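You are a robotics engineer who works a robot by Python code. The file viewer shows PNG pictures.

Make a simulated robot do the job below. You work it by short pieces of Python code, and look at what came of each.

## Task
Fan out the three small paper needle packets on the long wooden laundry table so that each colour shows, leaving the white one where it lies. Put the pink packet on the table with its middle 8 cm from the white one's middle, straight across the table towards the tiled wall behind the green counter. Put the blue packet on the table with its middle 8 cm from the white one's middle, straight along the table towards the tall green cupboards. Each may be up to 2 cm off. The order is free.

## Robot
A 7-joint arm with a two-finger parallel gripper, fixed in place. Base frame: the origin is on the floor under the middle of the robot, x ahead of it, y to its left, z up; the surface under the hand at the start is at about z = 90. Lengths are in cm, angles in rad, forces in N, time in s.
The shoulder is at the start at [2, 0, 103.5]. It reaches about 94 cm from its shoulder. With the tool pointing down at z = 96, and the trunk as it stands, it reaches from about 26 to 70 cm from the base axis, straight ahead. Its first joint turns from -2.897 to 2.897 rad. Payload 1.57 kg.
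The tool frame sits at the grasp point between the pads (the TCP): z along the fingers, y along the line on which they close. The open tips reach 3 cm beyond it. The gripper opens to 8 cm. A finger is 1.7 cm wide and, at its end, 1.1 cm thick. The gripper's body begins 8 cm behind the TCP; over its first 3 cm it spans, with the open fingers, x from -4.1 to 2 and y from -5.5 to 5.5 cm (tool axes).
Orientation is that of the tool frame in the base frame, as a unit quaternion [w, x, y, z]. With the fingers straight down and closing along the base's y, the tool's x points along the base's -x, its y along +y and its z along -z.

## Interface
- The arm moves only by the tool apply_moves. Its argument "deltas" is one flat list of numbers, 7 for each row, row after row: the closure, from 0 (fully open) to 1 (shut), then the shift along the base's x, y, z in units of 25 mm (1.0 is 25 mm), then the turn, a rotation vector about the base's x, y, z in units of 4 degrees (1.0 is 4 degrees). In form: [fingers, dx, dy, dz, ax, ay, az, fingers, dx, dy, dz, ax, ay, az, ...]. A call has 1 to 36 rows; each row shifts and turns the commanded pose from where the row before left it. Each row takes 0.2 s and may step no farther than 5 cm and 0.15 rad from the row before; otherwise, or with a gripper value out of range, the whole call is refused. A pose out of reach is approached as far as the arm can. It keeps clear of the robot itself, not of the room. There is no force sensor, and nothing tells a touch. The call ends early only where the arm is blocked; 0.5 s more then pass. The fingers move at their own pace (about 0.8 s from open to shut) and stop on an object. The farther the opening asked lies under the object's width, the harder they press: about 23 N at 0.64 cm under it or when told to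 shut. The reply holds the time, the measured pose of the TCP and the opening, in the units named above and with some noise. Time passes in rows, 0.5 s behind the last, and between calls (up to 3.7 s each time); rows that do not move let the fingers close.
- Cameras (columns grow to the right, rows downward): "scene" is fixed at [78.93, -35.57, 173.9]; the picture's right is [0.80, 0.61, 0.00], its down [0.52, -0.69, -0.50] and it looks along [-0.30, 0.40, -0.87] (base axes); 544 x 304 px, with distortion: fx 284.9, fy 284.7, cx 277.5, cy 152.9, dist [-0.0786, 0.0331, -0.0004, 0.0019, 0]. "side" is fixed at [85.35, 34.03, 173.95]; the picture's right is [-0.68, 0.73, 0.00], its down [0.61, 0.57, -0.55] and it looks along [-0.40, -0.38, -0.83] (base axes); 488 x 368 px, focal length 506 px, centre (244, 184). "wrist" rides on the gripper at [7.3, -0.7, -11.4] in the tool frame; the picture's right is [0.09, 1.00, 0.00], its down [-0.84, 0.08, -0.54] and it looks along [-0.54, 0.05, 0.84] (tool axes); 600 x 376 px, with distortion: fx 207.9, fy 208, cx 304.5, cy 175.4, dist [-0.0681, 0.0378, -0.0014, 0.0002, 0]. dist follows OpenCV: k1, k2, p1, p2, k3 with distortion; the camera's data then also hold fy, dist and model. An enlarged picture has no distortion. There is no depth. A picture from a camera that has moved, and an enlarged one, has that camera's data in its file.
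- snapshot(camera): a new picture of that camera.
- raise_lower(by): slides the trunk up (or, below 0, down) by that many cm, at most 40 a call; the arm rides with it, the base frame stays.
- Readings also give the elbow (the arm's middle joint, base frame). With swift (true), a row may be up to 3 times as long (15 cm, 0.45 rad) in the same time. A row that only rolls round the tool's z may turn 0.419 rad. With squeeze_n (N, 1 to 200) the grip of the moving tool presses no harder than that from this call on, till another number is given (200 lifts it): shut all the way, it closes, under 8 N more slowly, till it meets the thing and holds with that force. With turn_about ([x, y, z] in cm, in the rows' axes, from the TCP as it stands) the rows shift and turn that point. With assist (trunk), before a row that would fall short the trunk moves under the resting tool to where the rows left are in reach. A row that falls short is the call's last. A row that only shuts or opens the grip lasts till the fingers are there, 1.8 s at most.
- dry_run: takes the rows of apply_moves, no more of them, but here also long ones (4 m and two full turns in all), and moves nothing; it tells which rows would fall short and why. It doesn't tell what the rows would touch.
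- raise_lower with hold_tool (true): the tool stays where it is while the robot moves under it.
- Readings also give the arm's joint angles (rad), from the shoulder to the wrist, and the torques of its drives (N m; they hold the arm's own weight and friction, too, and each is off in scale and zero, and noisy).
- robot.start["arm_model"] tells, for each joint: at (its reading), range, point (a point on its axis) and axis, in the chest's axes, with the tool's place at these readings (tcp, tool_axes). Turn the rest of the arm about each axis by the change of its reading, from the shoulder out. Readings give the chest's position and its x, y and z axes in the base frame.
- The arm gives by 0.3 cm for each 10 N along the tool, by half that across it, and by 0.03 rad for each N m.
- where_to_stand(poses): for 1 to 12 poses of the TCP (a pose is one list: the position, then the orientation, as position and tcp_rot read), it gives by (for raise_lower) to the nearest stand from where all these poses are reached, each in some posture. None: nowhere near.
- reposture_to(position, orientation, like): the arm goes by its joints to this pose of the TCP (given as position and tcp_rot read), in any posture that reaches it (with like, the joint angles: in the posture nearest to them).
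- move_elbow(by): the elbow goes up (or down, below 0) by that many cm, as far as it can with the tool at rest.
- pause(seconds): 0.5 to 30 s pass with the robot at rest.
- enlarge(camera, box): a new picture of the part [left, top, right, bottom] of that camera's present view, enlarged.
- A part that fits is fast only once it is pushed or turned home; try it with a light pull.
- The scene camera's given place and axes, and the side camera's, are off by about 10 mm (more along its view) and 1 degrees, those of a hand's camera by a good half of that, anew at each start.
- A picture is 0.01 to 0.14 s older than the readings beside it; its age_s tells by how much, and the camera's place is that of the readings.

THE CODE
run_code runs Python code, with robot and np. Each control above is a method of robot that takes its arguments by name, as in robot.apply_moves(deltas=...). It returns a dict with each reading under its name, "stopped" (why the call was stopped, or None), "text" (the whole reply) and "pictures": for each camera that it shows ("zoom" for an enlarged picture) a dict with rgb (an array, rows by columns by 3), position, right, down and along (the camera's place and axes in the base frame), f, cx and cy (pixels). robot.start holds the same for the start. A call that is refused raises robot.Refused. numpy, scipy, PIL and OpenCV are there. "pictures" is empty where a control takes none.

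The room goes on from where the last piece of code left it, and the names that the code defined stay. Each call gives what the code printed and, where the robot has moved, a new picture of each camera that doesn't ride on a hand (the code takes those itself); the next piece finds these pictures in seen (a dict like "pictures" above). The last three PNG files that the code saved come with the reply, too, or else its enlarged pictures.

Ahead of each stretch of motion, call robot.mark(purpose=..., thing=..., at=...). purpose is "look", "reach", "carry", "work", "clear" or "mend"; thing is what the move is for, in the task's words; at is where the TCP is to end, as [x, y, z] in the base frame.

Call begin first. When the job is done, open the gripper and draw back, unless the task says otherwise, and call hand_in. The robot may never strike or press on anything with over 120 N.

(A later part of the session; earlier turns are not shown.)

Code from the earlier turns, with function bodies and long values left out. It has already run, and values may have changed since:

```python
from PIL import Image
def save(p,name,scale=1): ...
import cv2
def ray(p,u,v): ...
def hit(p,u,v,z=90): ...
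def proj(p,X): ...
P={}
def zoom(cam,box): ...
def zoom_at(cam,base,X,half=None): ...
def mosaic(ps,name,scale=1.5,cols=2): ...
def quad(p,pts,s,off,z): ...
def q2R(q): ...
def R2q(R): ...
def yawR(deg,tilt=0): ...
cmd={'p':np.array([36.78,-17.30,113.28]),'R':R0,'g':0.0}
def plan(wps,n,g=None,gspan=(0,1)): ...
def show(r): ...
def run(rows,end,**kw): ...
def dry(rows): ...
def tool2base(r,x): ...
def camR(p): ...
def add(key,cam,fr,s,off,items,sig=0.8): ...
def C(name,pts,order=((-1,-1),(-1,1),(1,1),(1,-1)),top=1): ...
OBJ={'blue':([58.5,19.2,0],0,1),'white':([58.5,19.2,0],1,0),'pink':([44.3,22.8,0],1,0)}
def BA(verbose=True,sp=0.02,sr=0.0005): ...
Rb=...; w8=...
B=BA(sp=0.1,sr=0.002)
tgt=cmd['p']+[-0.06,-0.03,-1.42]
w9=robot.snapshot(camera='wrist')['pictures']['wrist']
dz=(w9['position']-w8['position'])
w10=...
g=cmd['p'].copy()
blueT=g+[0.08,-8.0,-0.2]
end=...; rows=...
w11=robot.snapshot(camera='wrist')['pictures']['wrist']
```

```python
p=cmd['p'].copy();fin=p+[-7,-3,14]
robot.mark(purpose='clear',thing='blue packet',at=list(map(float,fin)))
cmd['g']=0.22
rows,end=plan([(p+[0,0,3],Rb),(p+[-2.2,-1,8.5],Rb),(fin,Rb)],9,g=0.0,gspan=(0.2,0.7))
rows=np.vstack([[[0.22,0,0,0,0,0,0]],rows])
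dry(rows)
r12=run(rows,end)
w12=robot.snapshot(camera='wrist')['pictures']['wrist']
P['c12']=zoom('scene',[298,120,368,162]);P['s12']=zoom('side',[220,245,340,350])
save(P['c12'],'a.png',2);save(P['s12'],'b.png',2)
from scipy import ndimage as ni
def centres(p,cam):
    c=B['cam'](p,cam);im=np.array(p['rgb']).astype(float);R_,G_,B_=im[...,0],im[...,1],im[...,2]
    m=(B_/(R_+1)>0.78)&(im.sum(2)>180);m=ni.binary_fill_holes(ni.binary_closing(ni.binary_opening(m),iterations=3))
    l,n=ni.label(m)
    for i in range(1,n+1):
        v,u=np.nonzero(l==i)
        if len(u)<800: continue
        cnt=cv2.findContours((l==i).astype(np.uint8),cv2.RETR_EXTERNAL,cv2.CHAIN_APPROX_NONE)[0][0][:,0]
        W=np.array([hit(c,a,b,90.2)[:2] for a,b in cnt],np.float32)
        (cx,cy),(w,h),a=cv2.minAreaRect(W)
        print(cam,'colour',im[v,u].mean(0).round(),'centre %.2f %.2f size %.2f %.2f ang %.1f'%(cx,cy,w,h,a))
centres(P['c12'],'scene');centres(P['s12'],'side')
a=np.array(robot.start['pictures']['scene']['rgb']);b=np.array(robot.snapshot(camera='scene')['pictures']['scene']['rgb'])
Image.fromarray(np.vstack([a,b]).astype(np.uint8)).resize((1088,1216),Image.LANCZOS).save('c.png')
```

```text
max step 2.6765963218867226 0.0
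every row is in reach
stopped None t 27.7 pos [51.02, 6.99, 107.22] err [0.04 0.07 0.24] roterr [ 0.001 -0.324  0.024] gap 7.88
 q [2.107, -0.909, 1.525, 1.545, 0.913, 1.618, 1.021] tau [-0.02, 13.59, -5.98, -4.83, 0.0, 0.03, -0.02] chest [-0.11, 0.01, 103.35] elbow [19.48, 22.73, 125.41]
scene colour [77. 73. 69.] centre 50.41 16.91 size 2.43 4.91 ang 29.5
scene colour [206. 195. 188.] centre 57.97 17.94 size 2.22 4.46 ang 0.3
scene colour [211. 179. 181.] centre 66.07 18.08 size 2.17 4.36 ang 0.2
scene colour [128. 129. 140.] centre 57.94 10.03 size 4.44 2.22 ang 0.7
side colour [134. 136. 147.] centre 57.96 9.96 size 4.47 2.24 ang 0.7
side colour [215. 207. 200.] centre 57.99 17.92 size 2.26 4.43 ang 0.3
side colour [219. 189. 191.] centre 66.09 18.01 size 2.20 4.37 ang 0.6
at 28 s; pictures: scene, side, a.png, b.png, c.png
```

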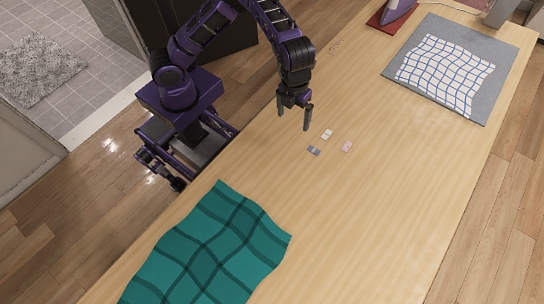

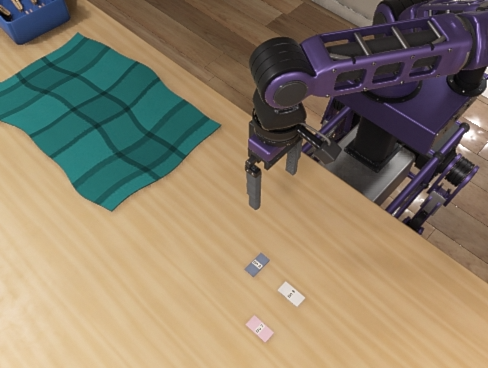

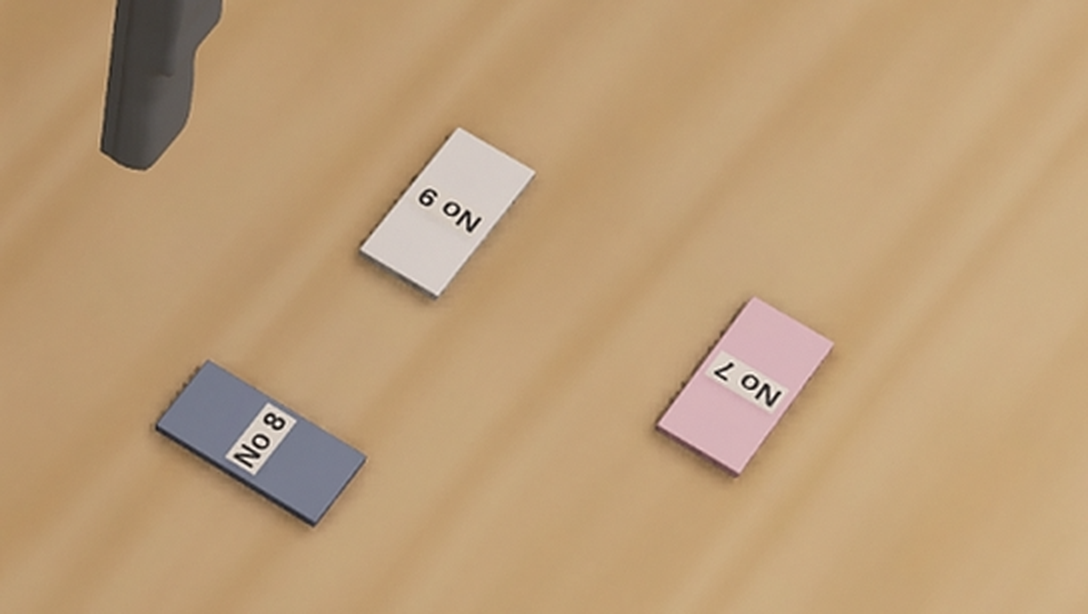

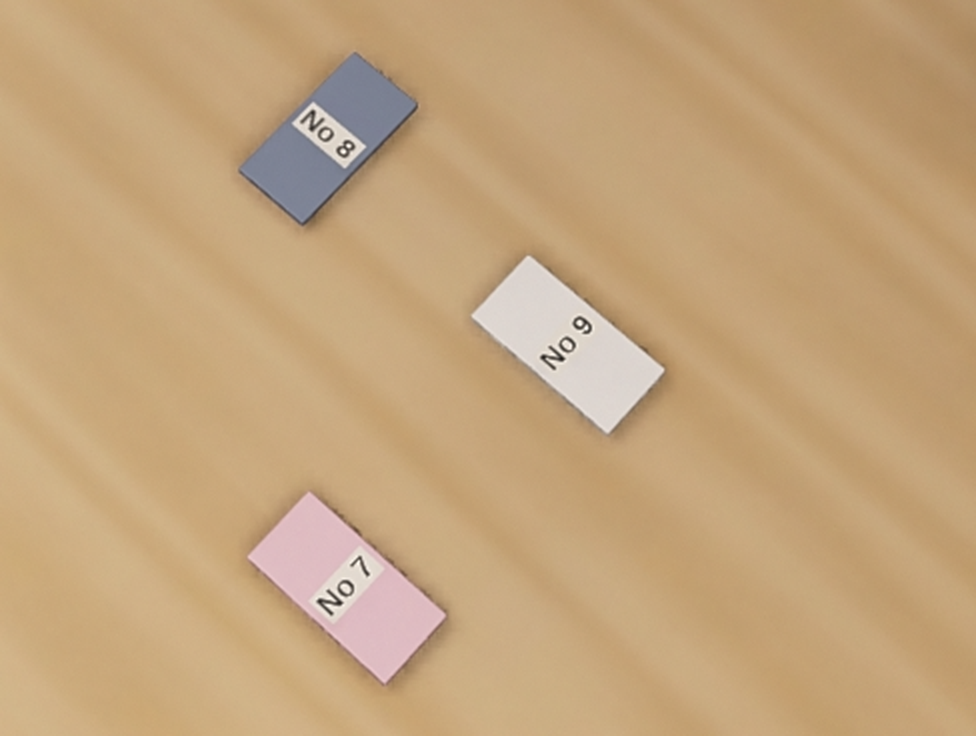

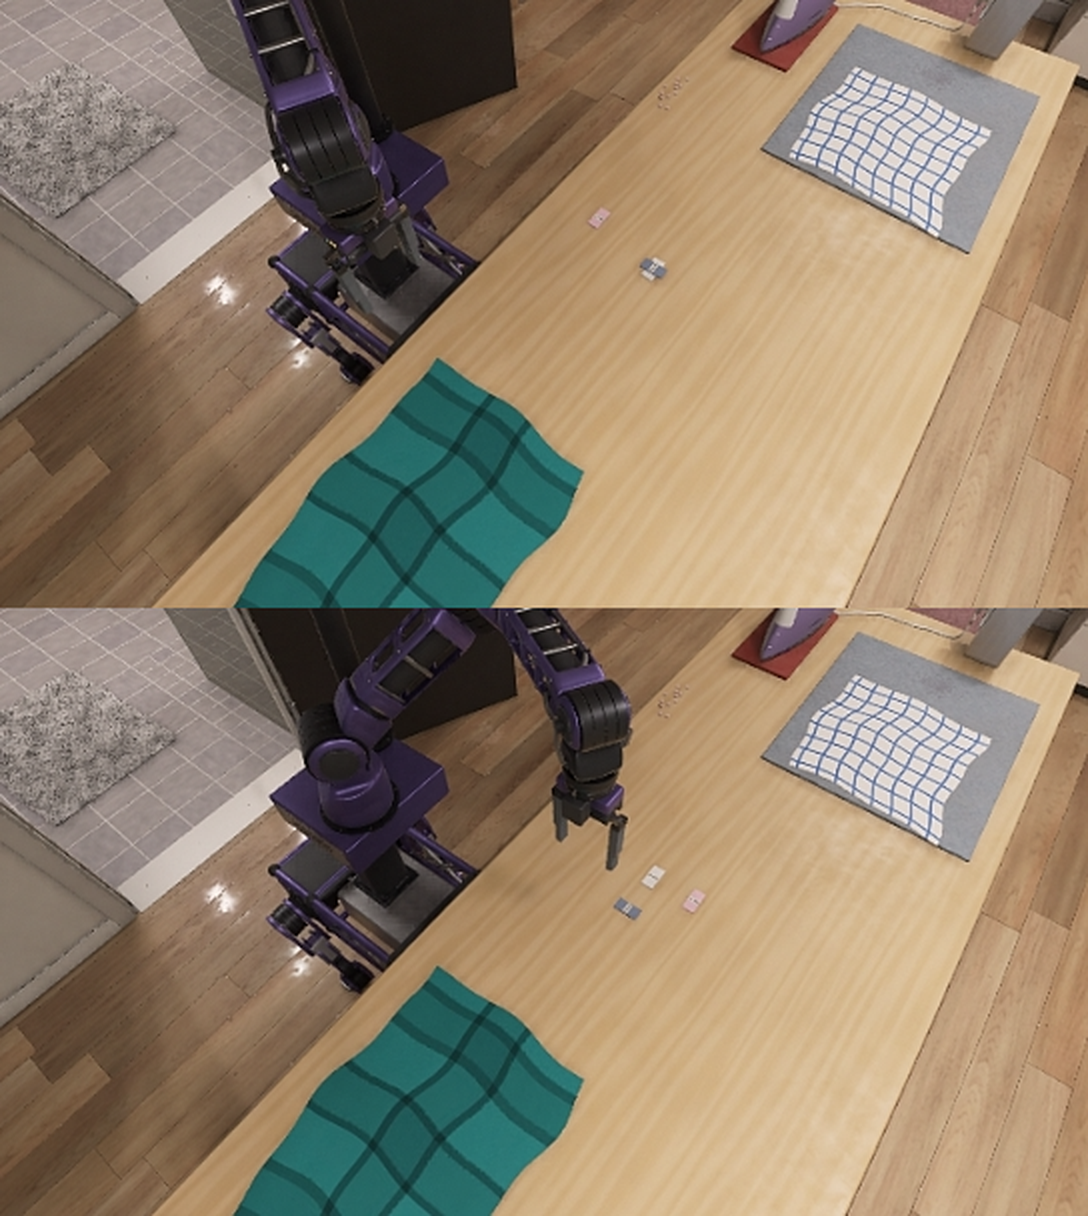

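Request:
hand_in()

```text
Handed in.
```

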